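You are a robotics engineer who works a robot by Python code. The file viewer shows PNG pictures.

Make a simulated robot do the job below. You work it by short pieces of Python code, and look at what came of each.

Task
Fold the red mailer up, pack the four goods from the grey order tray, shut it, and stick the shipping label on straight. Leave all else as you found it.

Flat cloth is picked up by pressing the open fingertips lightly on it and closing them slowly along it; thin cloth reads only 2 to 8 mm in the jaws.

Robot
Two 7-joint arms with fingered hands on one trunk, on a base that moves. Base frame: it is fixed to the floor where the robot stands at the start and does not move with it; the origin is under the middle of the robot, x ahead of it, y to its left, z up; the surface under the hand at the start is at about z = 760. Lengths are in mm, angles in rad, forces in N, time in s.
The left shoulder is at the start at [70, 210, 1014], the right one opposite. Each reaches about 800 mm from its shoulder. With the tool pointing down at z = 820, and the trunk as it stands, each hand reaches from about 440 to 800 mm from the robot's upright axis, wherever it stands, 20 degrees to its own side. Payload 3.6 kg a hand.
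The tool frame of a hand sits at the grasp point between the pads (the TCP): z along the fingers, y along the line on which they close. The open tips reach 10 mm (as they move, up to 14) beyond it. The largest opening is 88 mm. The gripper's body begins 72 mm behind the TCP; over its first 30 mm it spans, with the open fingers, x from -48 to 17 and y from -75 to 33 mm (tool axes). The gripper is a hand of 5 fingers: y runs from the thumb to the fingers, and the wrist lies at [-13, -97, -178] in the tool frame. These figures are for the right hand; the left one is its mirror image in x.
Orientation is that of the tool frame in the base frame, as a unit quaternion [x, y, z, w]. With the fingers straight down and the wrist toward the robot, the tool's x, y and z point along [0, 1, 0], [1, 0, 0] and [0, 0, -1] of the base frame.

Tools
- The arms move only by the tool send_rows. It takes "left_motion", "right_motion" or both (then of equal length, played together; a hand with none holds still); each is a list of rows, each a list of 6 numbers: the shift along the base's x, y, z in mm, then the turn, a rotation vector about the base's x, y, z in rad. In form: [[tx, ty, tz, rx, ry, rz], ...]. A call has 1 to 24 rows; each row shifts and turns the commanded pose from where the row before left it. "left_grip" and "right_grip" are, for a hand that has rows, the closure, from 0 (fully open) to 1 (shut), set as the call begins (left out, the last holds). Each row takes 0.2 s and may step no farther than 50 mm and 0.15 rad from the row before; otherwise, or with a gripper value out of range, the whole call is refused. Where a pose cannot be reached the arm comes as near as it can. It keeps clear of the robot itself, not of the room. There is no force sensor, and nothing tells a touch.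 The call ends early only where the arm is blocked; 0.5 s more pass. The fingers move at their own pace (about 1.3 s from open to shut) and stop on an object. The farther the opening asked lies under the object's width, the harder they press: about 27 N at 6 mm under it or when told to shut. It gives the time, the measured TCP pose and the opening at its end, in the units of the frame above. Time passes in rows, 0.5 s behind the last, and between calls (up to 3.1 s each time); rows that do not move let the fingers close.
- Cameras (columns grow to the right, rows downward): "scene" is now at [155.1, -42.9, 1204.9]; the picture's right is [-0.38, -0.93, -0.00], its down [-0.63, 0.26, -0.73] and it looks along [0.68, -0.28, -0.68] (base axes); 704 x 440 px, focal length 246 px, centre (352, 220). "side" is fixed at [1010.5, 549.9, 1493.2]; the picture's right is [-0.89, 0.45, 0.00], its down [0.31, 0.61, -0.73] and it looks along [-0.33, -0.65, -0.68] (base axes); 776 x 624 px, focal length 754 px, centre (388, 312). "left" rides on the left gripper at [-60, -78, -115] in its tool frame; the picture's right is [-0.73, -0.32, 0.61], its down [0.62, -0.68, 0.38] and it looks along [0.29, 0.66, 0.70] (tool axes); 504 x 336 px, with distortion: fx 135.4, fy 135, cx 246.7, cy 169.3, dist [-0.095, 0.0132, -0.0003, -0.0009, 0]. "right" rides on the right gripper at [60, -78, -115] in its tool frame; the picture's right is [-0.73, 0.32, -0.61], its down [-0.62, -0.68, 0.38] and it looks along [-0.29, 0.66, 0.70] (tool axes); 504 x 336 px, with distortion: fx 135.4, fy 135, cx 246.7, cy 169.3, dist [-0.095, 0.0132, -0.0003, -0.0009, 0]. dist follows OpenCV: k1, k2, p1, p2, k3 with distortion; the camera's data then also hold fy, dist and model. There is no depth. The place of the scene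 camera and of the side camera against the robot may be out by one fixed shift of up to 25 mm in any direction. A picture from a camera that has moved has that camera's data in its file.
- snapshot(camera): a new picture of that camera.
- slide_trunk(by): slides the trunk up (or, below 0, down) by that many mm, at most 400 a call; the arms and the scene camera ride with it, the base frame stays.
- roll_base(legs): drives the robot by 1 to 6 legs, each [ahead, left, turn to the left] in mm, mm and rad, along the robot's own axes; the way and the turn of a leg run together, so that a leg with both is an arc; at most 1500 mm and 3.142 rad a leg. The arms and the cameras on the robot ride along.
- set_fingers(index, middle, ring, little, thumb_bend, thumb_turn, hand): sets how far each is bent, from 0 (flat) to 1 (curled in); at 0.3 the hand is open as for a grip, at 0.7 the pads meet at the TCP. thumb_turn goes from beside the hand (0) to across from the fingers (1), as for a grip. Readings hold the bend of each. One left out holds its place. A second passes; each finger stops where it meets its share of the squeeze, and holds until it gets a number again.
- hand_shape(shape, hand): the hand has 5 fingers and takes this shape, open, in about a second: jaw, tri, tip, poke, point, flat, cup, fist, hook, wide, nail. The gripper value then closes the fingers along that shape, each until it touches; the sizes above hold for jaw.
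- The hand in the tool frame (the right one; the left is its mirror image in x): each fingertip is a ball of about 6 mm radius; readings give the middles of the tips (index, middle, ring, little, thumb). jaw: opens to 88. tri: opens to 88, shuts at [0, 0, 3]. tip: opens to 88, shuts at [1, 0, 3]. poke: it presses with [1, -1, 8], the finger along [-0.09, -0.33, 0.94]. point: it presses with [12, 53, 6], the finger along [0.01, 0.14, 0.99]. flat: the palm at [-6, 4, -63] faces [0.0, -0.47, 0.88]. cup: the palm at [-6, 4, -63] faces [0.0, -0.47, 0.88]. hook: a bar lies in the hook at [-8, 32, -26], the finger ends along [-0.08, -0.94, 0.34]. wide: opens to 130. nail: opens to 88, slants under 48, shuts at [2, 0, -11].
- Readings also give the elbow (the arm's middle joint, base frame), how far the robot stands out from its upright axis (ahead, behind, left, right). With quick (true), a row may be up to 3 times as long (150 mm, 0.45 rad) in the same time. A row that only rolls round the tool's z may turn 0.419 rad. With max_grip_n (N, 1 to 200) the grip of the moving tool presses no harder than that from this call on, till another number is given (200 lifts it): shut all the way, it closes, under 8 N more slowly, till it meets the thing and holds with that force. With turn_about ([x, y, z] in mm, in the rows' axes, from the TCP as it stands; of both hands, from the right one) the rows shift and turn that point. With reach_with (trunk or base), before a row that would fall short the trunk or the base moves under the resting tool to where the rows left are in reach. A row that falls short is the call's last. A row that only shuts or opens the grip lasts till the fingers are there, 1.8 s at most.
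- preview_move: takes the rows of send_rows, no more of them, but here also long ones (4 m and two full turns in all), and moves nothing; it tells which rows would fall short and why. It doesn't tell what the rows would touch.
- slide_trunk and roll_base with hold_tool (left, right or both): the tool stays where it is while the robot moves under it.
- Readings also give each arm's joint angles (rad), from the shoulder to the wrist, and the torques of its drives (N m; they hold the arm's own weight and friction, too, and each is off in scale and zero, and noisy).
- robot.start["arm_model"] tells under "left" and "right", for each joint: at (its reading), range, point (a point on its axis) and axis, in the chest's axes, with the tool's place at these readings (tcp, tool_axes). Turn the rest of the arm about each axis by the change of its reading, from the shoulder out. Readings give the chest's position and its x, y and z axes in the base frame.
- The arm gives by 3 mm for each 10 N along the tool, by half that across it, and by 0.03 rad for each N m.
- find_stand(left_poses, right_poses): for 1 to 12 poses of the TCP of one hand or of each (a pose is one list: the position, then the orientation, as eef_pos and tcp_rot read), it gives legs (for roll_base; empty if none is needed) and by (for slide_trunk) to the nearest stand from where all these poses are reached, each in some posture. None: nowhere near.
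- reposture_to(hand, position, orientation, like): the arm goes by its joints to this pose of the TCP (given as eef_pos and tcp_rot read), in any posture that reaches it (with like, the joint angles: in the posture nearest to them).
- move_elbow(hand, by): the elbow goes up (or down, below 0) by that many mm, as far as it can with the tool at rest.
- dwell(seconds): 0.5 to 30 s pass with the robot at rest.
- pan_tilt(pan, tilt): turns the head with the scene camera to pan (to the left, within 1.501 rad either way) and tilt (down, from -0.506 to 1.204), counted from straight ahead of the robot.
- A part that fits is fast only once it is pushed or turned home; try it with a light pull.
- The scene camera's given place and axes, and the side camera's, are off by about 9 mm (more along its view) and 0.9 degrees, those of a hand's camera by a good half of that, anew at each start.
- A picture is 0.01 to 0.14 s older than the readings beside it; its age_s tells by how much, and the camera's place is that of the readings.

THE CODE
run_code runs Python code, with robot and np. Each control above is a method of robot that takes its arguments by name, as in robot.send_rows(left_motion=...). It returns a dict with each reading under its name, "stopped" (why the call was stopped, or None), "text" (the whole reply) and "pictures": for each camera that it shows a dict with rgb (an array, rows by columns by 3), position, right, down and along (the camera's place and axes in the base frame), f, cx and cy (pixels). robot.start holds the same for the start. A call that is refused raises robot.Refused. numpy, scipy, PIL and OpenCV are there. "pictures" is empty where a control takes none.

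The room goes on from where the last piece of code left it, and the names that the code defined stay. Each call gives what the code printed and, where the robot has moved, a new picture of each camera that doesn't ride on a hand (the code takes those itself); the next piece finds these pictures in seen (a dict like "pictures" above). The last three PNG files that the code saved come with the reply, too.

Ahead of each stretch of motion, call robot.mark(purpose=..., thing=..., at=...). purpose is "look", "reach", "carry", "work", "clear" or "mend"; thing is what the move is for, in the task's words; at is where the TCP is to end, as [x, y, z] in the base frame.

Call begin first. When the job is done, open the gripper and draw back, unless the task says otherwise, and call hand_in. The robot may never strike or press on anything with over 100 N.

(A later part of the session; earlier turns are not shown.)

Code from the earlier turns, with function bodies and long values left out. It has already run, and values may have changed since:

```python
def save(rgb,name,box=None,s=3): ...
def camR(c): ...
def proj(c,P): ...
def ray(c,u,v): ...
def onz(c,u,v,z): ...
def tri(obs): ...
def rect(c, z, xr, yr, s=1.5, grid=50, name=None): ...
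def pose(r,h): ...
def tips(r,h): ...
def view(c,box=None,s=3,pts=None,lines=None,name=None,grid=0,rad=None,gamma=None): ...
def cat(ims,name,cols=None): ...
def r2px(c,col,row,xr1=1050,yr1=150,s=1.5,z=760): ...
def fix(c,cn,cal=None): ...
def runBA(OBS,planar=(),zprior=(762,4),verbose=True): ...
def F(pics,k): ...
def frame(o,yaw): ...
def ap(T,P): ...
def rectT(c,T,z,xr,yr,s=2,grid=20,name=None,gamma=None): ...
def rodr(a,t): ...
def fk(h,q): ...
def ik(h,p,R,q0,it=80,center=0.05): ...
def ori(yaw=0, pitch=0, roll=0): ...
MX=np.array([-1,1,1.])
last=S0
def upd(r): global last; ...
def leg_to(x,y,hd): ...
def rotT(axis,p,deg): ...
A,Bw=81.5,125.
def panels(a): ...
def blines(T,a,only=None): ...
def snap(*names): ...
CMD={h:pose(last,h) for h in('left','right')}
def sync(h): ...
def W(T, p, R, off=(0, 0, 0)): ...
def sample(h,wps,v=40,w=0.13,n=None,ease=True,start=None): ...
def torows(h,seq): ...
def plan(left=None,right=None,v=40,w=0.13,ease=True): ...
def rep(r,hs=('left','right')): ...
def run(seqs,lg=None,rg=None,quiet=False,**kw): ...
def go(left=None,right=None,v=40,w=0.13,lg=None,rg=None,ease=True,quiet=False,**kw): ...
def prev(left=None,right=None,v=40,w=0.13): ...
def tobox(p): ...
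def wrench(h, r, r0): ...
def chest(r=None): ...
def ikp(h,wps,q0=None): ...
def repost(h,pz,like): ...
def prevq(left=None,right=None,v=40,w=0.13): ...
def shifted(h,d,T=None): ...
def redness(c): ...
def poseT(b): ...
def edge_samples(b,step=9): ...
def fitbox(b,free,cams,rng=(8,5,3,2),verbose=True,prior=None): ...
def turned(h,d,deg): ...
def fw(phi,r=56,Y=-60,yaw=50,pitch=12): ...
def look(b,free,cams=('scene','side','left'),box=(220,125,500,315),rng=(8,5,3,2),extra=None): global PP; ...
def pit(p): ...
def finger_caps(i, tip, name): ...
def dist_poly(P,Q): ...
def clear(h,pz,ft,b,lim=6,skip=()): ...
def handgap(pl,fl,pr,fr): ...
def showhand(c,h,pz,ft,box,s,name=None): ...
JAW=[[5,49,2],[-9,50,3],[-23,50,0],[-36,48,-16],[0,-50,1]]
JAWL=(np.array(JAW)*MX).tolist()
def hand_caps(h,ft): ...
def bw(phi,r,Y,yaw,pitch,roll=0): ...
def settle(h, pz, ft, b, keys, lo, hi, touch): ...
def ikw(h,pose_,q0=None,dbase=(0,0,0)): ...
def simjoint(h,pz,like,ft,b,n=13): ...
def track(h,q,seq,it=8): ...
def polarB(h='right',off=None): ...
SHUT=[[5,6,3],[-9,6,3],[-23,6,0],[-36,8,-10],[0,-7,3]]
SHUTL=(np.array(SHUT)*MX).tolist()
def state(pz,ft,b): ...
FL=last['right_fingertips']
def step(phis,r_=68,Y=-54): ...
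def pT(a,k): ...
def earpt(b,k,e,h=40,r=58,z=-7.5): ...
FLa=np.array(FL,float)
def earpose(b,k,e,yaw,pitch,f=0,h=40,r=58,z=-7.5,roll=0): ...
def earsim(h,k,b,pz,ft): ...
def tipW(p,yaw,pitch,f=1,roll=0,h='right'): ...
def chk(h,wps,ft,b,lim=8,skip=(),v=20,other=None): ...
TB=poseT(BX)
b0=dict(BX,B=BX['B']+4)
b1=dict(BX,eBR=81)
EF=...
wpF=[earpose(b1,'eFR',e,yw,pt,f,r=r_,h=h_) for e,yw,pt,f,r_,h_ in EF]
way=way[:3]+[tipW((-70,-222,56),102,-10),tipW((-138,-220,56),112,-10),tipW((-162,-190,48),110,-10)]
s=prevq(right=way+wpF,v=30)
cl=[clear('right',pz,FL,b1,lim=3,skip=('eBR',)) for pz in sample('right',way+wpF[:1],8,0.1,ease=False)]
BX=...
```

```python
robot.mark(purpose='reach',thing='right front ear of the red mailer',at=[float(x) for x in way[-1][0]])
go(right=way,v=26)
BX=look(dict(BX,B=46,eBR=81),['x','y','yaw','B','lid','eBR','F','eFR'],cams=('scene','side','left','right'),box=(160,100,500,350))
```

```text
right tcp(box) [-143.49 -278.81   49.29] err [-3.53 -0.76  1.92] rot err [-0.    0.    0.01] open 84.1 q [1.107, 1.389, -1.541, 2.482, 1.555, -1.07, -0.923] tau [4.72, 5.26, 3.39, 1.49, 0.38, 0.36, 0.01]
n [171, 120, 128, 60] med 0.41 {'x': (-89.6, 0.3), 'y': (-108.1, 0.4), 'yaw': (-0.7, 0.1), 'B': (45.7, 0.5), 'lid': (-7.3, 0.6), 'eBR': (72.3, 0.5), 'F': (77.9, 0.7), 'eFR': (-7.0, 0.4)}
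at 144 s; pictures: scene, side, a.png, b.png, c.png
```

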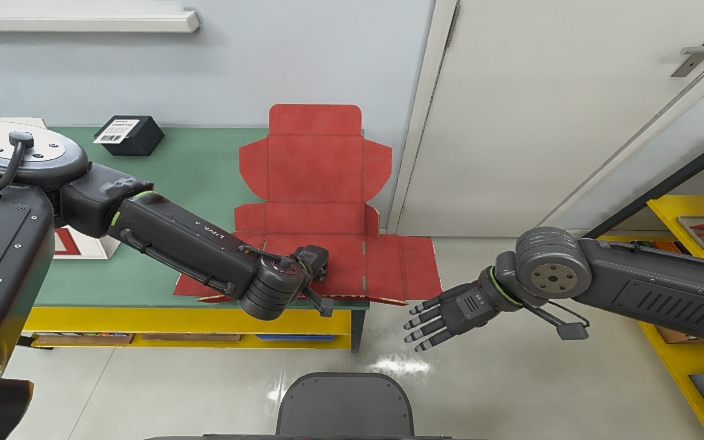

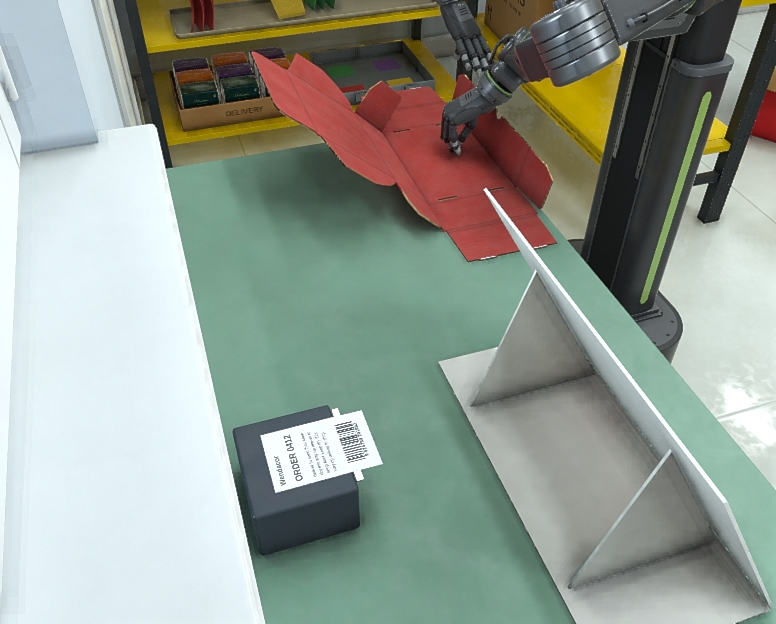

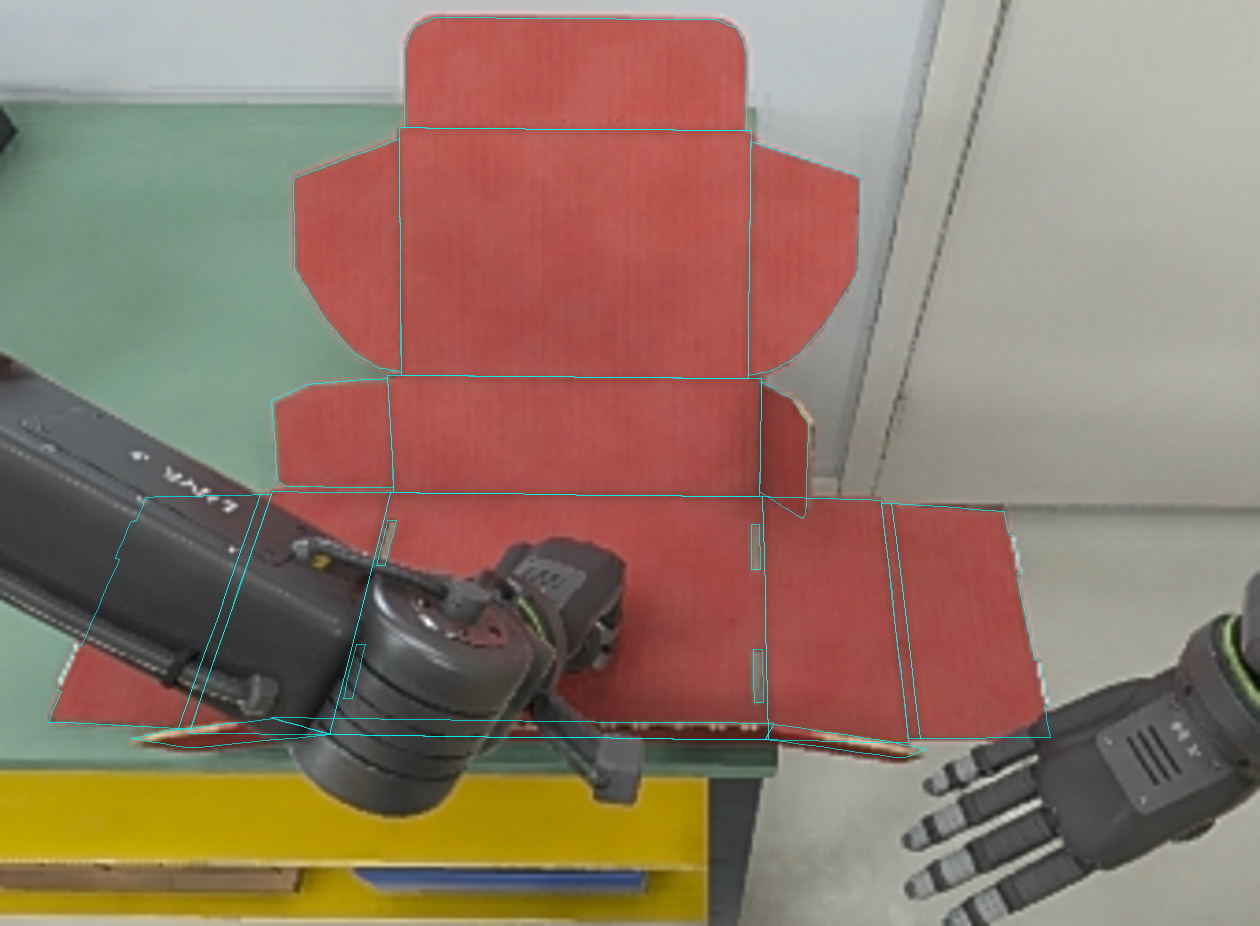

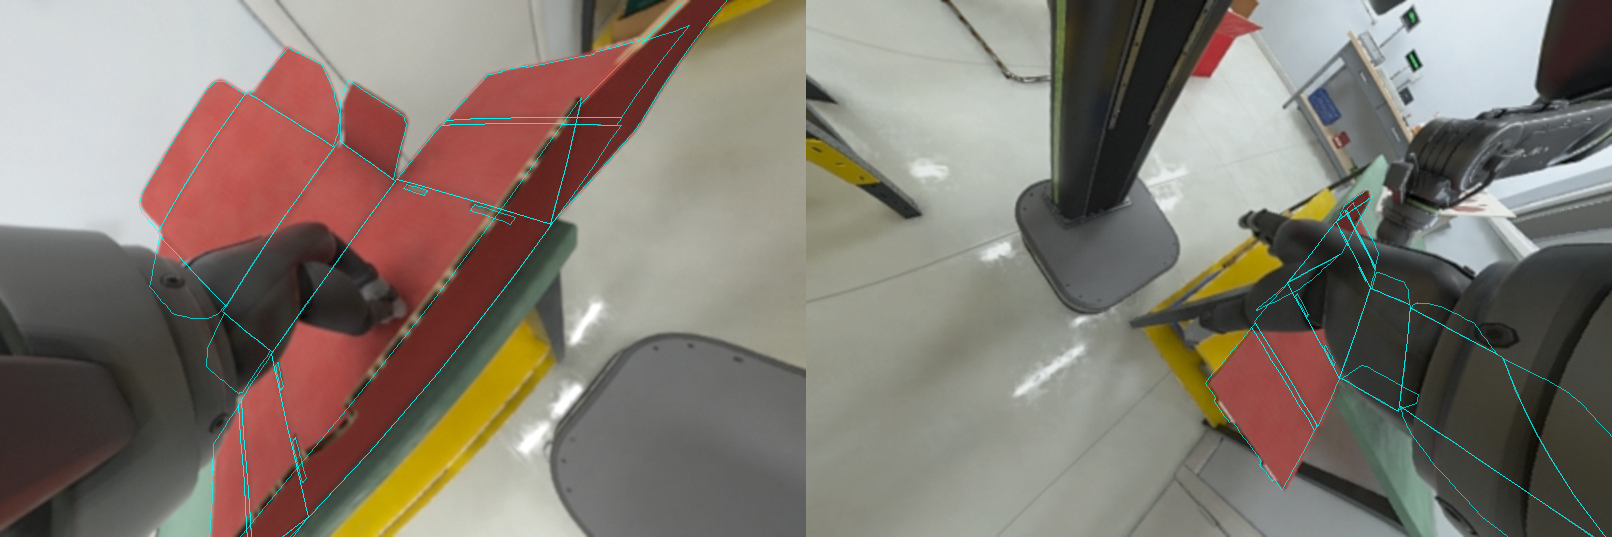

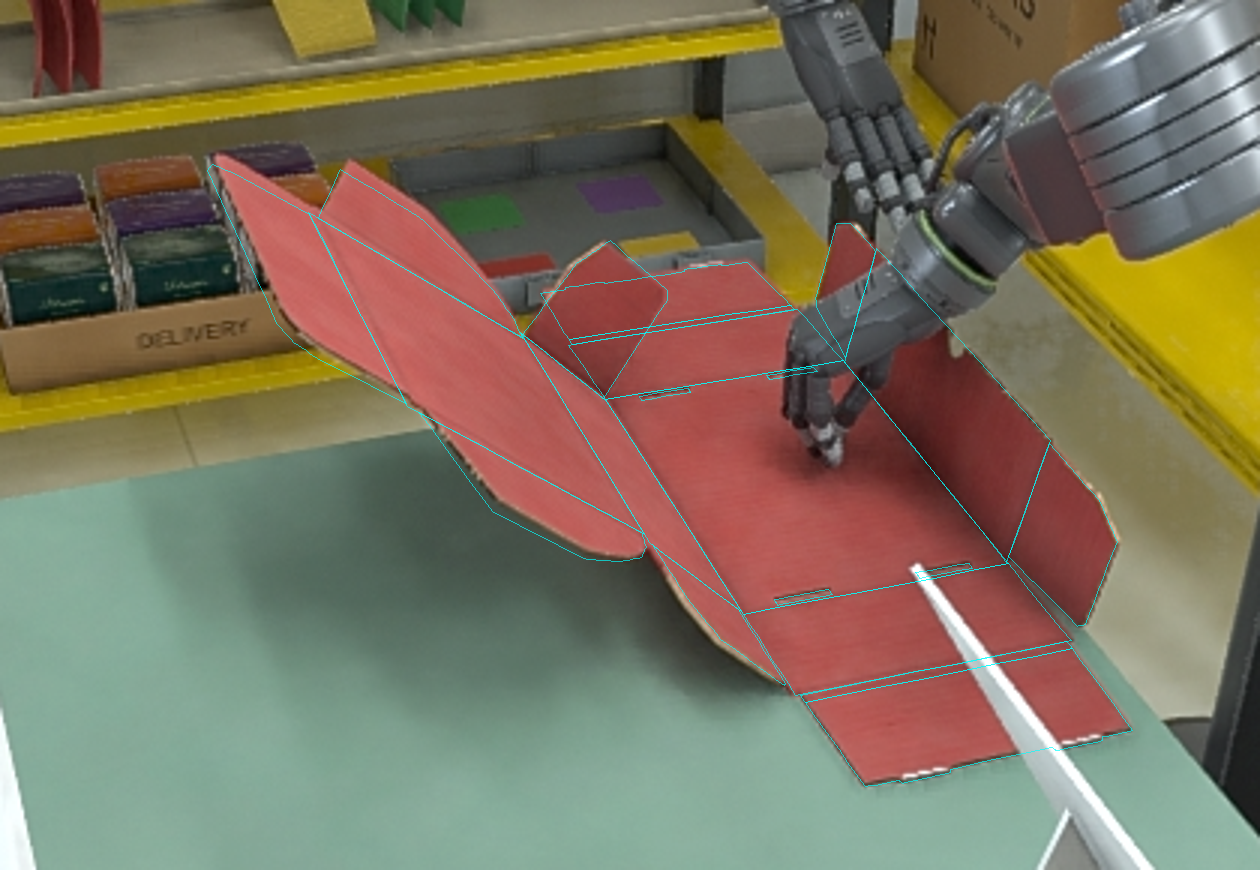

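```python
TB=poseT(BX); b1=dict(BX,F=81)
EF=[(-14,105,-10,3,54,48),(12,100,-10,3,52,48),(45,97,-12,3,52,50),(75,98,-14,2,50,50),(100,104,-16,1,58,40),(118,109,-17,1,59,30),(134,113,-18,1,57,19)]
wpF=[earpose(b1,'eFR',e,yw,pt,f,r=r_,h=h_) for e,yw,pt,f,r_,h_ in EF]
back=[earpose(b1,'eFR',e,yw,pt,f,r=r_,h=h_) for e,yw,pt,f,r_,h_ in [(112,108,-19,1,59,12),(85,102,-20,1,60,12),(58,96,-22,1,70,22)]]
for pz in wpF+back:
    s=earsim('right','eFR',b1,pz,FL); print(s,np.round(tobox(pz[0])),clear('right',pz,FL,dict(b1,eFR=s[0]),lim=10,skip=('eFR',)),handgap(CMD['left'],SHUTL,pz,FL))
print(prevq(right=wpF+back,v=20))
```

```text
(np.float64(-4.0), np.str_('little'), 66, 69, -8) [-134. -251.   25.]  cam-ring 118
(np.float64(14.0), np.str_('little'), 67, 70, -8) [-117. -250.   29.]  cam-middle 117
(np.float64(45.0), np.str_('little'), 50, 52, -7) [ -94. -239.   37.]  cam-index 108
(np.float64(75.0), np.str_('ring'), 50, 50, -7) [ -60. -231.   57.]  palm-ring 92
(np.float64(100.0), np.str_('middle'), 40, 58, -6) [ -17. -210.   57.]  palm-middle 69
(np.float64(119.0), np.str_('middle'), 30, 59, -7) [ -11. -190.   49.]  index-ring 51
(np.float64(136.0), np.str_('index'), 29, 37, -7) [ -13. -175.   38.]  index-ring 36
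(np.float64(113.0), np.str_('middle'), 12, 59, -7) [  -8. -196.   34.]  index-ring 56
(np.float64(86.0), np.str_('ring'), 14, 80, -7) [ -16. -225.   36.]  index-ring 86
(np.float64(58.0), np.str_('middle'), 22, 70, -6) [ -30. -255.   49.]  index-middle 117
16 rows: every row is in reach
at 144 s; pictures: scene, side
```

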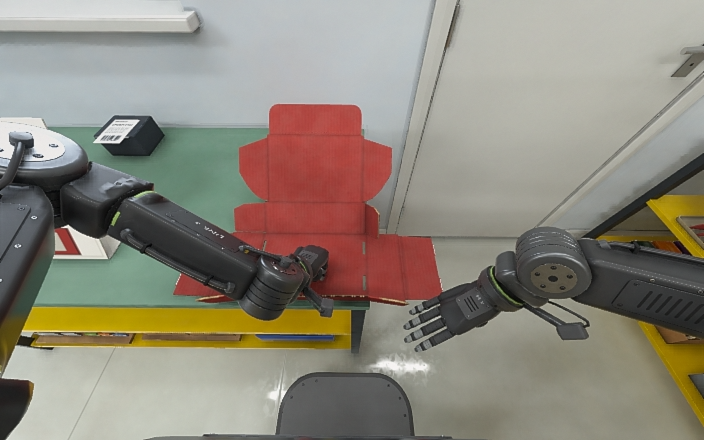

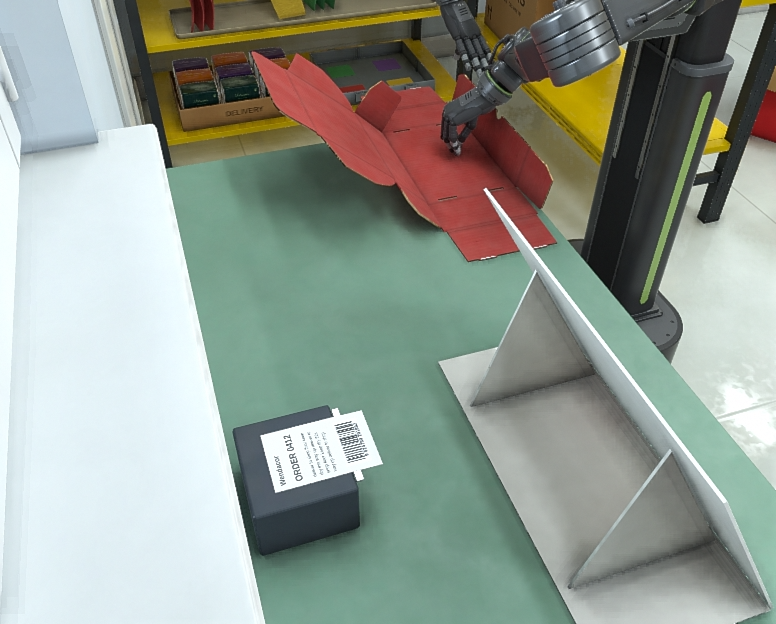

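```python
EF=[(-14,105,-10,3,54,48),(12,100,-10,3,52,48),(45,97,-12,3,52,50),(75,98,-14,2,50,50),(100,106,-16,1,58,40),(118,114,-17,1,59,30),(137,121,-18,1,59,20)]
wpF=[earpose(b1,'eFR',e,yw,pt,f,r=r_,h=h_) for e,yw,pt,f,r_,h_ in EF]
back=[earpose(b1,'eFR',e,yw,pt,f,r=r_,h=h_) for e,yw,pt,f,r_,h_ in [(114,114,-19,1,59,12),(85,105,-20,1,58,12),(58,98,-22,1,68,24)]]
for pz in wpF[-2:]+back:
    s=earsim('right','eFR',b1,pz,FL); print(s,np.round(tobox(pz[0])),clear('right',pz,FL,dict(b1,eFR=s[0]),lim=10,skip=('eFR',)))
s1=sample('right',wpF,22,0.13,ease=False); hold=(s1[-1][0]+np.array([0,0,-3.]),s1[-1][1])
s2=sample('right',back,24,0.13,ease=False,start=hold)
s=prevq(right=wpF+back,v=20); print(s,len(s1),len(s2))
if 'every row' in s:
    robot.mark(purpose='work',thing='right front ear of the red mailer',at=[float(x) for x in back[-1][0]])
    run({'right':s1+[hold]+s2})
    BX=look(dict(BX,eFR=73),['x','y','yaw','B','lid','eBR','F','eFR'],cams=('scene','side','left','right'),box=(160,100,500,350))
```

```text
(np.float64(119.0), np.str_('middle'), 30, 59, -7) [  -3. -188.   49.] 
(np.float64(137.0), np.str_('middle'), 20, 59, -6) [  -1. -167.   39.] 
(np.float64(114.0), np.str_('middle'), 12, 59, -6) [   1. -191.   34.] 
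(np.float64(87.0), np.str_('ring'), 14, 78, -7) [ -13. -224.   36.] 
(np.float64(58.0), np.str_('middle'), 24, 68, -6) [ -29. -254.   50.] 
17 rows: every row is in reach 11 5
right tcp(box) [ -30.49 -254.17   50.39] err [-1.27  0.11  0.13] rot err [-0.  0.  0.] open 84.1 q [1.358, 1.021, -1.662, 2.185, 1.461, -1.192, -0.559] tau [9.15, 2.2, 4.23, 1.38, 0.13, 0.22, 0.07]
n [156, 108, 125, 89] med 0.43 {'x': (-89.7, 0.3), 'y': (-108.1, 0.4), 'yaw': (-0.6, 0.1), 'B': (45.3, 0.4), 'lid': (-6.8, 0.6), 'eBR': (72.2, 0.6), 'F': (78.4, 0.5), 'eFR': (69.3, 0.6)}
at 148 s; pictures: scene, side, a.png, b.png, c.png
```

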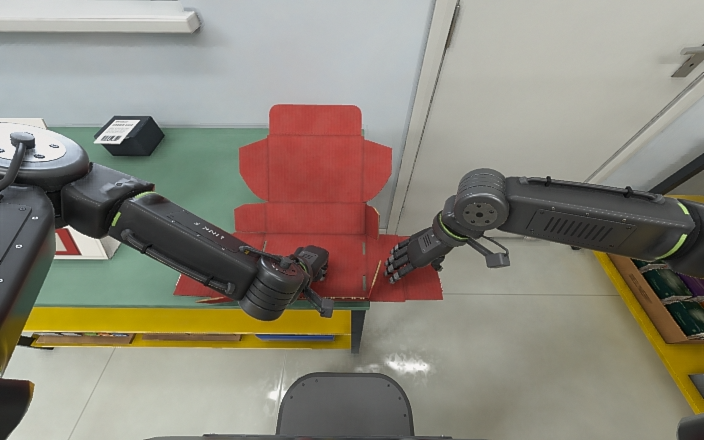

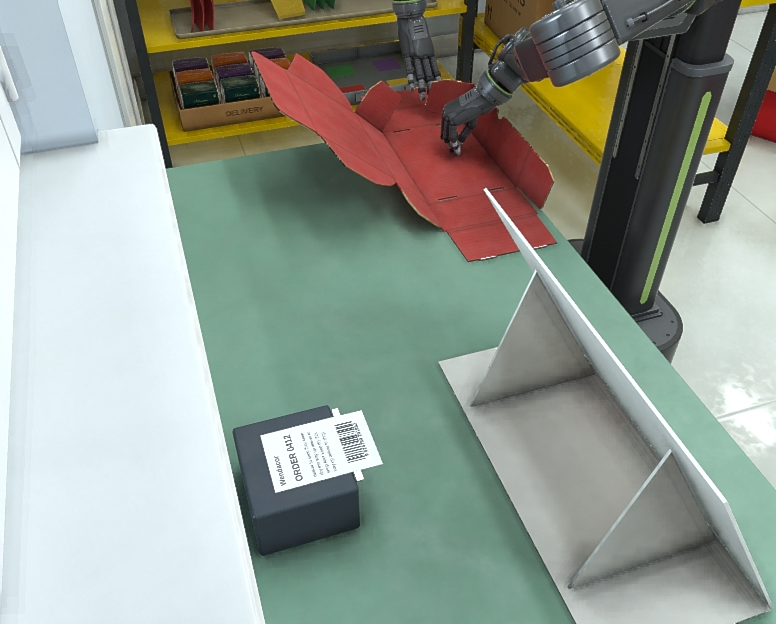

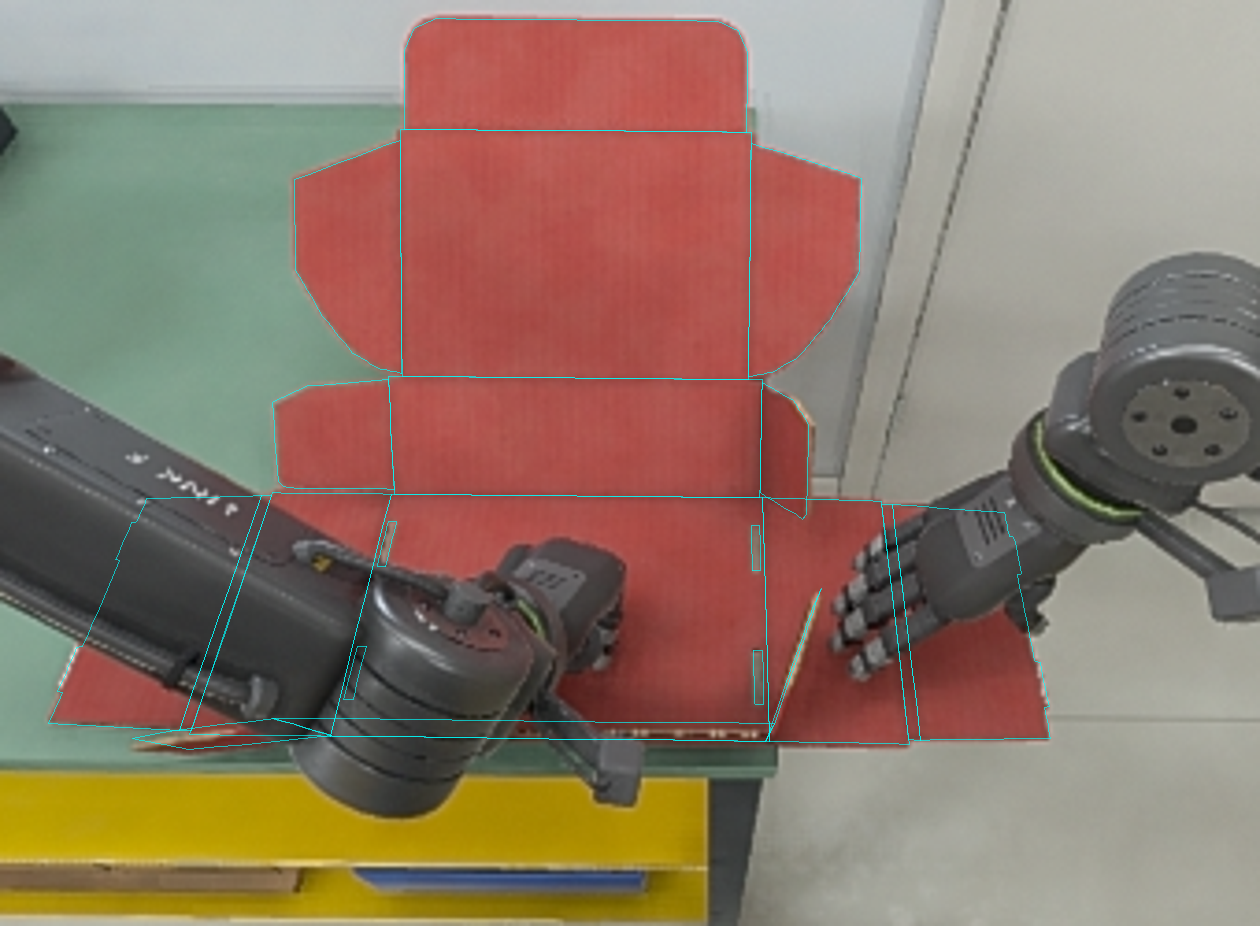

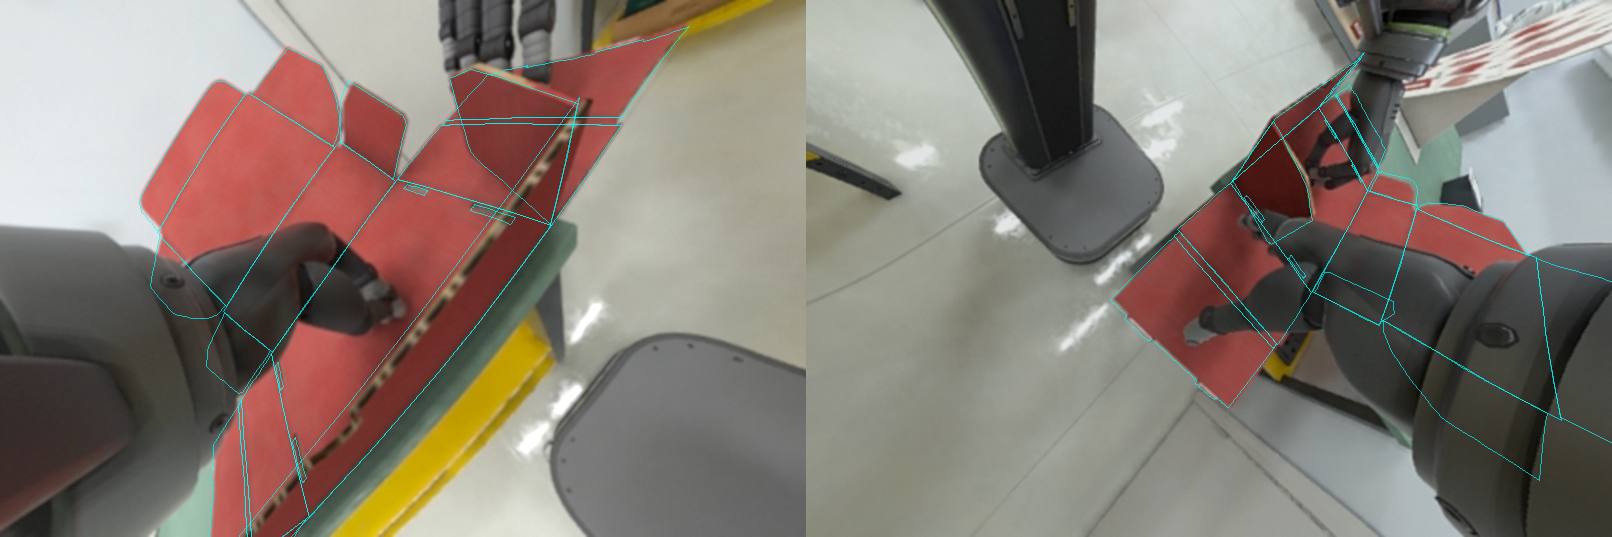

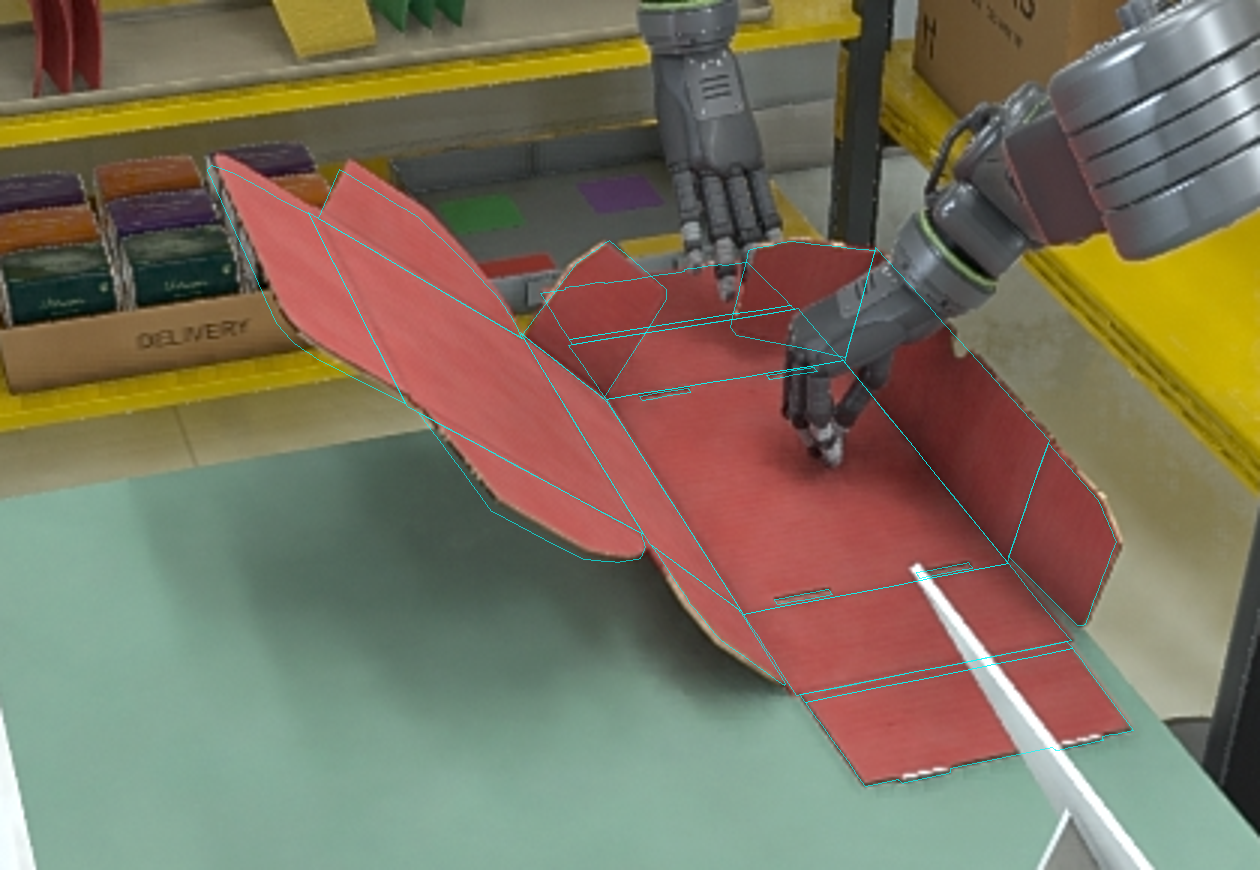

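```python
BX['F']=77; TB=poseT(BX)
def jawtips(c,h='right'):
    t=np.array(JAW,float)*(1-c)+np.array(SHUT,float)*c
    return t*(MX if h=='left' else 1)
def eargrip(b,k,e,h=42,r=60,tilt=25,dz=0):
    # TCP pose of a jaw that holds ear k: thumb on the outer face
    T=pT(dict(b,**{k:e}),k); sx=1 if k[1]=='B' else -1; sy=1 if k[2]=='L' else -1
    t=np.radians(tilt); z=-np.array([sx*np.cos(t),sy*np.sin(t),0]); y=np.array([0,0,1.]); R=np.c_[np.cross(y,z),y,z]
    return W(TB,ap(T,(sx*(A+h),sy*(123+r),dz)),T[:3,:3]@R)
bL=dict(BX,B=47)
TH=np.array([0,-50,1.])
sw=[((150,192,75),-112,12,0),((146,190,34),-112,14,0),((122,188,46),-110,12,-4),((102,180,60),-104,8,-8),((82,164,68),-97,4,-14)]
wl=[W(TB,p,ori(y,pt,ro),TH) for p,y,pt,ro in sw]
G0=eargrip(bL,'eBL',90)
for pz in wl:
    N,P,Rr=hand_caps('left',JAWL); m=N=='thumb'; Pb=tobox(pz[0]+P@pz[1].T)
    e=[th for th in np.arange(0,130,2.) if (dist_poly(Pb[m],panels(dict(bL,eBL=th))['eBL'])-Rr[m]-1).min()<0]
    e=max(e)+1 if e else 0
    print(np.round(tobox(pz[0])),e,clear('left',pz,JAWL,dict(bL,eBL=e),lim=15))
print('G0',np.round(tobox(G0[0])),clear('left',G0,JAWL,dict(bL,eBL=75),lim=15),'|',clear('left',G0,SHUTL,dict(bL,eBL=90),lim=15,skip=('eBL',)))
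Gs=[eargrip(dict(BX,B=B_),'eBL',e) for B_,e in[(58,96),(69,104),(80,112),(91,112)]]
for pz,(B_,e) in zip(Gs,[(58,96),(69,104),(80,112),(91,112)]): print(np.round(tobox(pz[0])),clear('left',pz,SHUTL,dict(BX,B=B_,eBL=e),lim=25,skip=('eBL',)))
ikp('left',wl+[G0]+Gs,last['left_joint angles'])
print('right pin')
Rp=[tipW((-15,-160,100),94,-20),tipW((12,-70,100),90,-20),tipW((18,-35,50),90,-22),tipW((18,-30,9),90,-22)]
chk('right',Rp,FL,BX,lim=10)
ikp('right',Rp,last['right_joint angles'])
print(handgap(G0,JAWL,Rp[-1],FL),handgap(Gs[2],SHUTL,Rp[-1],FL))
```

```text
[132. 147.  86.] 0 
[128. 145.  47.] 0 B:ring -3 | lid:ring -3 | eBL:thumb 11 | dL:palm 8
[106. 142.  57.] 15.0 eBL:thumb 1
[ 91. 132.  68.] 37.0 eBL:thumb -0
[ 77. 114.  72.] 61.0 eBL:thumb 0
G0 [ 66. 123.  72.]  | 
[ 53. 117.  67.] B:little 23
[ 42. 108.  60.] B:little 21 | lid:little 23
[ 34. 101.  51.] B:little 19 | lid:little 20 | dL:little 24
[ 25. 101.  41.] B:little 19 | lid:little 20 | dL:little 24
ep   0 er 0.00 mg 0.00 [ 1.57  0.7  -1.99  1.02 -0.48  1.41  1.24] elbow [-79. 314. 335.] wrist [193. 264. 240.]
ep   0 er 0.00 mg 0.00 [ 1.46  0.67 -1.95  0.95 -0.47  1.41  1.16] elbow [-77. 306. 308.] wrist [191. 268. 196.]
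ep   0 er 0.00 mg 0.05 [ 1.46  0.76 -1.87  1.13 -0.6   1.37  1.35] elbow [-92. 328. 312.] wrist [173. 258. 210.]
ep   0 er 0.00 mg 0.14 [ 1.48  0.82 -1.83  1.3  -0.71  1.28  1.6 ] elbow [-104.  343.  319.] wrist [154. 240. 227.]
ep   0 er 0.00 mg 0.19 [ 1.5   0.83 -1.83  1.41 -0.77  1.22  1.85] elbow [-104.  344.  324.] wrist [143. 216. 235.]
ep   0 er 0.00 mg 0.22 [ 1.52  0.86 -1.84  1.46 -0.82  1.2   2.01] elbow [-112.  352.  327.] wrist [133. 220. 237.]
ep   0 er 0.00 mg 0.41 [ 1.43  1.   -1.7   1.75 -1.14  1.01  2.25] elbow [-146.  381.  317.] wrist [ 79. 206. 247.]
ep   0 er 0.00 mg 0.41 [ 1.21  1.1  -1.47  2.01 -1.6   0.91  2.6 ] elbow [-176.  397.  291.] wrist [ 22. 187. 246.]
ep   0 er 0.00 mg 0.25 [ 0.44  0.95 -0.65  2.2  -2.15  1.16  2.75] elbow [-229.  376.  181.] wrist [-31. 166. 232.]
ep   0 er 0.00 mg 0.20 [ 0.04  0.72 -0.3   2.31 -2.41  1.2   2.52] elbow [-294.  333.  112.] wrist [-73. 166. 206.]
right pin
[ -26. -253.   70.] eFR:middle 8 
[ -23. -251.   89.] eFR:middle 4 
[ -19. -250.  109.]  
[ -15. -236.  115.]  
[ -11. -217.  115.]  
[  -6. -197.  115.]  
[  -2. -178.  115.]  
[   3. -159.  114.]  
[   5. -147.   99.]  
[   7. -135.   83.]  
[   9. -123.   67.]  
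[   9. -121.   47.]  
[   9. -118.   27.] base:middle 2 | bench:middle 3 
ep   0 er 0.00 mg 0.24 [ 1.66  1.03 -1.78  2.18  1.68 -1.17 -0.52] elbow [-146. -531.  357.] wrist [  -3. -279.  315.]
ep   0 er 0.00 mg 0.31 [ 1.68  0.71 -1.8   2.06  1.64 -1.1  -0.25] elbow [ -79. -462.  367.] wrist [  15. -189.  315.]
ep   0 er 0.00 mg 0.33 [ 1.57  0.56 -1.82  1.95  1.52 -1.08 -0.18] elbow [ -54. -421.  339.] wrist [  21. -147.  269.]
ep   0 er 0.00 mg 0.35 [ 1.44  0.53 -1.81  1.89  1.42 -1.07 -0.18] elbow [ -53. -414.  305.] wrist [  21. -142.  228.]
index-ring 112 index-middle 100
at 148 s; pictures: none, as the robot has not moved
```

```python
def ikpath(h,wps,q0=None,every=3,v=25,w=0.12):
    q=np.array(last[h+'_joint angles'] if q0 is None else q0); S=sample(h,wps,v,w,ease=False); worst=9
    for i,x in enumerate(S):
        q,ep,er,mg,pts=ikw(h,x,q); worst=min(worst,mg)
        if i%every==0 or i==len(S)-1 or ep>1: print(i,np.round(tobox(x[0])),f'ep{ep:3.0f} mg{mg:5.2f}',q,'elb',np.round(tobox(pts[3])))
    return q
def thumbe(pz,b):
    N,P,Rr=hand_caps('left',JAWL); m=N=='thumb'; Pb=tobox(pz[0]+P@pz[1].T)
    e=[th for th in np.arange(0,130,2.) if (dist_poly(Pb[m],panels(dict(b,eBL=th))['eBL'])-Rr[m]-1).min()<0]
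    return max(e)+1 if e else 0
sw=[((128,235,62),-86,32,10),((140,208,34),-90,38,12),((136,184,30),-92,38,12),((116,180,44),-92,32,10),((96,174,58),-92,22,6),((78,164,66),-91,10,2)]
wl=[W(TB,p,ori(y,pt,ro),TH) for p,y,pt,ro in sw]
up=[W(TB,(-25,-5,60),ori(-25,2)),W(TB,(10,90,118),ori(-50,12,3)),W(TB,(85,185,120),ori(-76,26,8))]
G0=eargrip(bL,'eBL',90,tilt=40)
for pz in up+wl:
    e=thumbe(pz,bL); print(np.round(tobox(pz[0])),e,clear('left',pz,JAWL,dict(bL,eBL=e),lim=15))
print('G0',np.round(tobox(G0[0])),clear('left',G0,JAWL,dict(bL,eBL=75),lim=15),'|',clear('left',G0,SHUTL,dict(bL,eBL=90),lim=15,skip=('eBL',)))
GG=[(58,96,35),(69,104,30),(80,112,25),(91,112,17)]
Gs=[eargrip(dict(BX,B=B_),'eBL',e,tilt=t) for B_,e,t in GG]
for pz,(B_,e,t) in zip(Gs,GG): print(np.round(tobox(pz[0])),clear('left',pz,SHUTL,dict(BX,B=B_,eBL=e),lim=30,skip=('eBL',)))
ikpath('left',up+wl+[G0]+Gs)
print(prevq(left=up+wl+[G0]+Gs))
```

```text
[-25.  -5.  60.] 0 
[ 10.  90. 118.] 0 
[ 85. 185. 120.] 0 
[126. 193.  89.] 0 
[133. 169.  65.] 0 eBL:thumb 11
[128. 145.  61.] 3.0 eBL:thumb 0
[110. 138.  71.] 25.0 eBL:thumb 1
[ 92. 128.  78.] 45.0 eBL:thumb 1
[ 77. 115.  76.] 63.0 eBL:thumb 1
G0 [ 66. 123.  72.]  | 
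[ 53. 117.  67.] B:little 28 | lid:little 29 | dL:little 30
[ 42. 108.  60.] B:little 23 | lid:little 25 | dL:little 27
[ 34. 101.  51.] B:little 19 | lid:little 20 | dL:little 24
[ 25. 101.  41.] base:index 29 | B:little 15 | lid:little 15 | dL:little 21
0 [-30. -14.  26.] ep  0 mg 0.09 [ 1.25  0.72 -1.85  2.38  0.38 -1.33  1.5 ] elb [-99. 320. 260.]
3 [-14.  26.  79.] ep  0 mg 0.04 [ 1.14  1.01 -1.55  2.47  0.53 -1.1   1.04] elb [-162.  382.  269.]
6 [  8.  85. 115.] ep  0 mg 0.12 [ 0.9   1.3  -1.16  2.39  1.   -0.72  0.32] elb [-241.  426.  289.]
9 [ 51. 142. 119.] ep  0 mg 0.46 [ 0.48  1.3  -0.65  2.05  1.89 -0.69 -0.84] elb [-266.  427.  269.]
12 [ 99. 188. 109.] ep  0 mg 0.24 [ 0.52  1.03 -0.5   1.55  2.18 -1.17 -1.45] elb [-225.  393.  213.]
15 [132. 165.  64.] ep  0 mg 0.00 [ 0.79  0.82 -0.83  1.06  2.41 -1.41 -1.9 ] elb [-158.  347.  202.]
18 [ 97. 131.  76.] ep  0 mg 0.21 [ 0.77  0.95 -0.87  1.48  2.19 -1.21 -1.54] elb [-181.  373.  219.]
21 [ 72. 118.  74.] ep  0 mg 0.32 [ 1.11  1.02 -1.29  1.69  1.99 -1.1  -1.13] elb [-162.  383.  272.]
24 [ 48. 113.  64.] ep  0 mg 0.47 [ 1.14  1.1  -1.37  1.98  1.57 -0.95 -0.68] elb [-180.  397.  283.]
27 [ 25. 101.  41.] ep  0 mg 0.27 [ 0.81  1.18 -1.22  2.24  0.92 -0.78 -0.16] elb [-221.  410.  256.]
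24 rows: every row is in reach
at 148 s; pictures: scene, side
```

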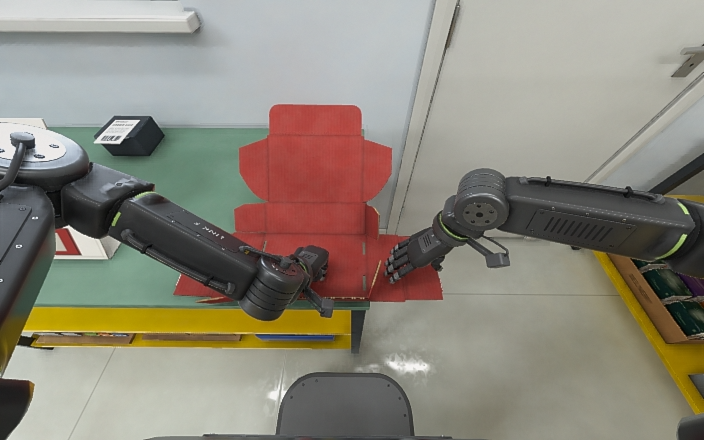

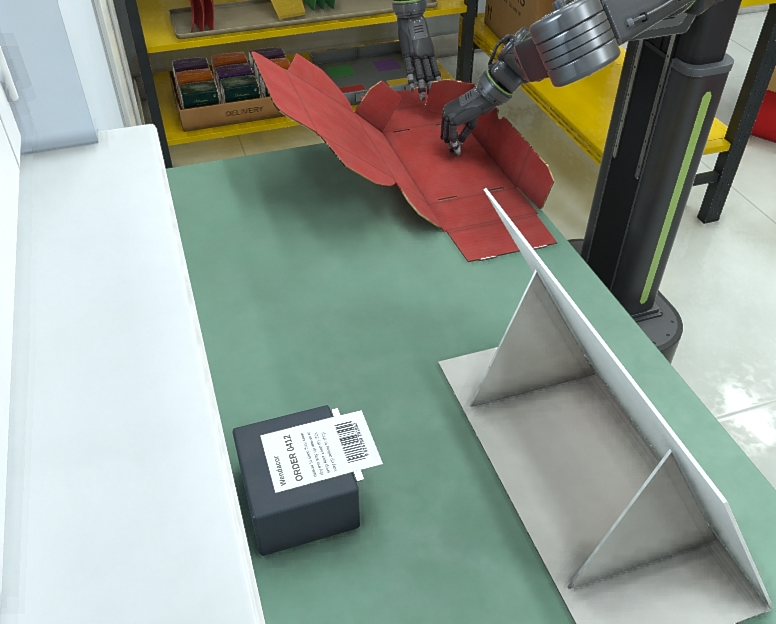

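```python
sw=[((126,236,60),-82,32,10),((136,208,30),-85,38,13),((130,186,26),-87,38,13),((108,182,38),-89,32,10),((88,176,52),-90,22,6),((72,165,62),-90,10,2)]
wl=[W(TB,p,ori(y,pt,ro),TH) for p,y,pt,ro in sw]
up=[W(TB,(-22,-8,55),ori(-22,0)),W(TB,(15,85,116),ori(-48,10,3)),W(TB,(85,185,118),ori(-72,25,8))]
for B_ in(45,54):
  for pz,s_ in zip(wl,sw):
    b=dict(BX,B=B_); e=thumbe(pz,b); q=ap(np.linalg.inv(pT(dict(b,eBL=e),'eBL')),s_[0])
    print(B_,np.round(tobox(pz[0])),e,'tip h,r,z',np.round(q-[A,123,0]),clear('left',pz,JAWL,dict(b,eBL=e),lim=15))
ikpath('left',up+wl+[G0],every=2)
Rp=[tipW((-18,-175,60),96,-21),tipW((-8,-160,102),94,-20),tipW((14,-75,102),90,-20),tipW((18,-35,50),90,-22),tipW((18,-30,16),90,-22)]
sq=plan(left=up+wl[:2],right=Rp,v=32)
for a,b in zip(sq['left'],sq['right']): print(np.round(tobox(a[0])),np.round(tobox(b[0])),handgap(a,JAWL,b,FL),'L:',clear('left',a,JAWL,BX,lim=15),'R:',clear('right',b,FL,BX,lim=10))
print(prevq(left=up+wl[:2],right=Rp,v=32))
```

```text
45 [127. 194.  87.] 0 tip h,r,z [ 74. 113.  11.] 
45 [132. 169.  61.] 0 tip h,r,z [ 60.  85. -17.] eBL:thumb 8
45 [125. 147.  57.] 13.0 tip h,r,z [ 53.  58. -30.] eBL:thumb -1
45 [104. 140.  65.] 33.0 tip h,r,z [ 46.  54. -25.] eBL:thumb 1
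45 [ 86. 130.  72.] 47.0 tip h,r,z [ 41.  60. -17.] eBL:thumb 1
45 [ 72. 116.  72.] 61.0 tip h,r,z [ 37.  65. -12.] eBL:thumb -1
54 [127. 194.  87.] 0 tip h,r,z [ 75. 113.  -1.] dL:ring 14
54 [132. 169.  61.] 0 tip h,r,z [ 56.  85. -26.] lid:middle 10 | eBL:thumb 14 | dL:ring -2
54 [125. 147.  57.] 7.0 tip h,r,z [ 50.  60. -31.] B:middle 15 | lid:ring 1 | eBL:thumb 1 | dL:ring 3
54 [104. 140.  65.] 25.0 tip h,r,z [ 46.  54. -24.] eBL:thumb -0
54 [ 86. 130.  72.] 43.0 tip h,r,z [ 46.  56. -18.] eBL:thumb 1
54 [ 72. 116.  72.] 59.0 tip h,r,z [ 45.  59. -13.] eBL:thumb -1
0 [-28. -15.  26.] ep  0 mg 0.09 [ 1.29  0.7  -1.88  2.37  0.41 -1.33  1.54] elb [-92. 315. 268.]
2 [-16.   6.  64.] ep  0 mg 0.08 [ 1.31  0.86 -1.76  2.43  0.51 -1.22  1.31] elb [-119.  351.  284.]
4 [-1. 45. 90.] ep  0 mg 0.07 [ 1.1   1.1  -1.44  2.44  0.66 -1.01  0.85] elb [-183.  397.  275.]
6 [ 14.  83. 115.] ep  0 mg 0.13 [ 0.96  1.27 -1.2   2.38  0.99 -0.78  0.36] elb [-230.  422.  288.]
8 [ 41. 123. 117.] ep  0 mg 0.33 [ 0.79  1.35 -1.02  2.19  1.53 -0.58 -0.36] elb [-256.  431.  293.]
10 [ 69. 162. 118.] ep  0 mg 0.54 [ 0.32  1.17 -0.39  1.93  1.91 -0.87 -0.99] elb [-265.  414.  230.]
12 [102. 188. 106.] ep  0 mg 0.29 [ 0.46  1.02 -0.43  1.59  2.12 -1.13 -1.4 ] elb [-233.  392.  205.]
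14 [129. 183.  75.] ep  0 mg 0.11 [ 0.64  0.88 -0.6   1.24  2.26 -1.31 -1.73] elb [-189.  362.  193.]
16 [121. 146.  58.] ep  0 mg 0.10 [ 0.62  0.81 -0.63  1.25  2.27 -1.31 -1.79] elb [-183.  348.  178.]
18 [ 91. 133.  70.] ep  0 mg 0.24 [ 0.69  0.96 -0.79  1.52  2.16 -1.17 -1.51] elb [-193.  376.  211.]
20 [ 74. 118.  72.] ep  0 mg 0.33 [ 0.93  1.03 -1.1   1.68  2.02 -1.08 -1.23] elb [-178.  386.  250.]
22 [ 66. 123.  72.] ep  0 mg 0.30 [ 1.23  1.01 -1.43  1.7   1.95 -1.11 -1.04] elb [-153.  381.  288.]
[-30. -17.  18.] [ -26. -258.   59.] index-ring 119 L: base:middle 7 | F:thumb 0 | bench:middle 9 R: 
[-24. -10.  47.] [ -18. -264.   76.] index-ring 131 L: F:thumb 13 R: 
[-15.   9.  66.] [ -15. -258.   95.] index-ring 141 L:  R: 
[-6. 32. 81.] [ -12. -251.  113.] index-middle 153 L:  R: 
[ 3. 56. 97.] [  -8. -234.  117.] index-middle 157 L:  R: 
[ 13.  79. 112.] [  -5. -214.  117.] index-middle 158 L:  R: 
[ 28. 103. 116.] [  -1. -195.  117.] index-ring 162 L:  R: 
[ 44. 127. 117.] [   3. -175.  117.] index-ring 166 L:  R: 
[ 61. 151. 117.] [   5. -159.  111.] index-ring 175 L:  R: 
[ 78. 174. 118.] [   6. -146.   95.] index-ring 192 L:  R: 
[ 98. 188. 109.] [   8. -133.   80.] index-ring 199 L:  R: 
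[120. 192.  92.] [   9. -123.   64.] index-ring 201 L:  R: 
[130. 179.  72.] [   9. -120.   44.] index-ring 192 L: eBL:thumb 12 R: 
[132. 169.  61.] [   9. -118.   34.] index-little 183 L: eBL:thumb 8 R: base:middle 8
14 rows: every row is in reach
at 148 s; pictures: scene, side
```

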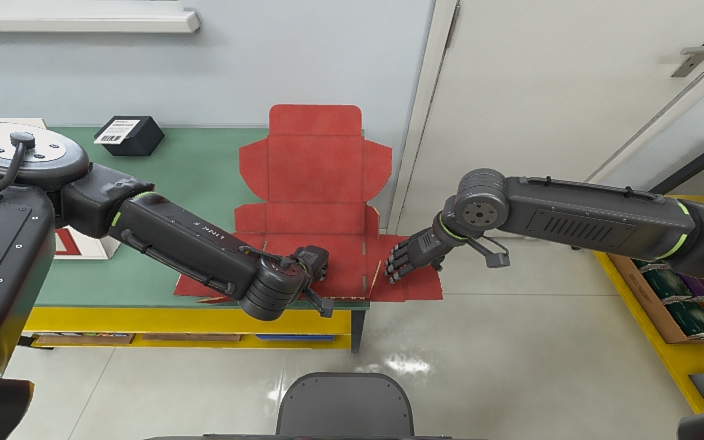

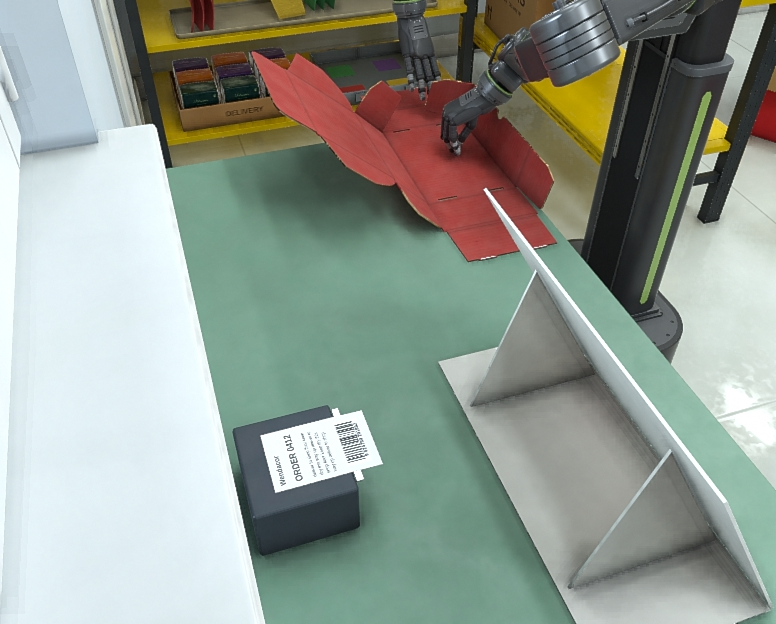

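```python
sl=sample('left',up+wl[:2],34,0.13,ease=False); n=len(sl)+1; sl=sample('left',up+wl[:2],34,0.13,n=n-1,ease=False)
sr=sample('right',Rp,34,0.13,n=n-1,ease=False)+[tipW((18,-30,3),90,-22)]
sl=sl[:-1]+[((sl[-2][0]*.3+sl[-1][0]*.7),sl[-1][1]),sl[-1]]
robot.mark(purpose='reach',thing='left back ear of the red mailer, right hand pins the base',at=[float(x) for x in wl[1][0]])
r=run({'left':sl,'right':sr},lg=0.0)
print(tobox(tips(r,'right')),tobox(tips(r,'left')))
BX=look(BX,['x','y','yaw','B','lid','eBR','F','eFR'],cams=('scene','side','left','right'),box=(160,100,500,350))
```

```text
left tcp(box) [132.76 167.3   59.79] err [ 0.45 -1.45 -0.97] rot err [-0.  0. -0.] open 87.1 q [1.045, 0.99, -1.405, 1.185, 2.847, -1.166, -2.096] tau [12.35, 4.84, 6.47, 1.25, 0.81, -0.3, -0.04]
right tcp(box) [   7.56 -119.27   24.39] err [-1.04 -0.83  3.24] rot err [ 0.01 -0.01  0.  ] open 84.0 q [1.405, 0.552, -1.761, 1.918, 1.384, -1.094, -0.18] tau [11.09, 1.46, 4.17, 0.4, 0.12, 0.08, 0.05]
[[  -2.91  -37.75   13.09]
 [  16.39  -30.04    7.77]
 [  34.27  -35.34   14.99]
 [  51.85  -48.23   30.25]
 [   4.69 -134.7    26.69]] [[125.54 127.66  83.17]
 [138.52 126.61  89.39]
 [151.81 128.71  95.32]
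 [160.7  142.47 109.35]
 [136.52 205.8   29.38]]
n [149, 93, 62, 101] med 0.54 {'x': (-90.6, 0.3), 'y': (-108.2, 0.5), 'yaw': (-0.9, 0.1), 'B': (44.1, 0.6), 'lid': (-4.0, 0.9), 'eBR': (72.3, 0.5), 'F': (80.1, 0.4), 'eFR': (62.9, 4.5)}
at 152 s; pictures: scene, side, a.png, b.png, c.png
```

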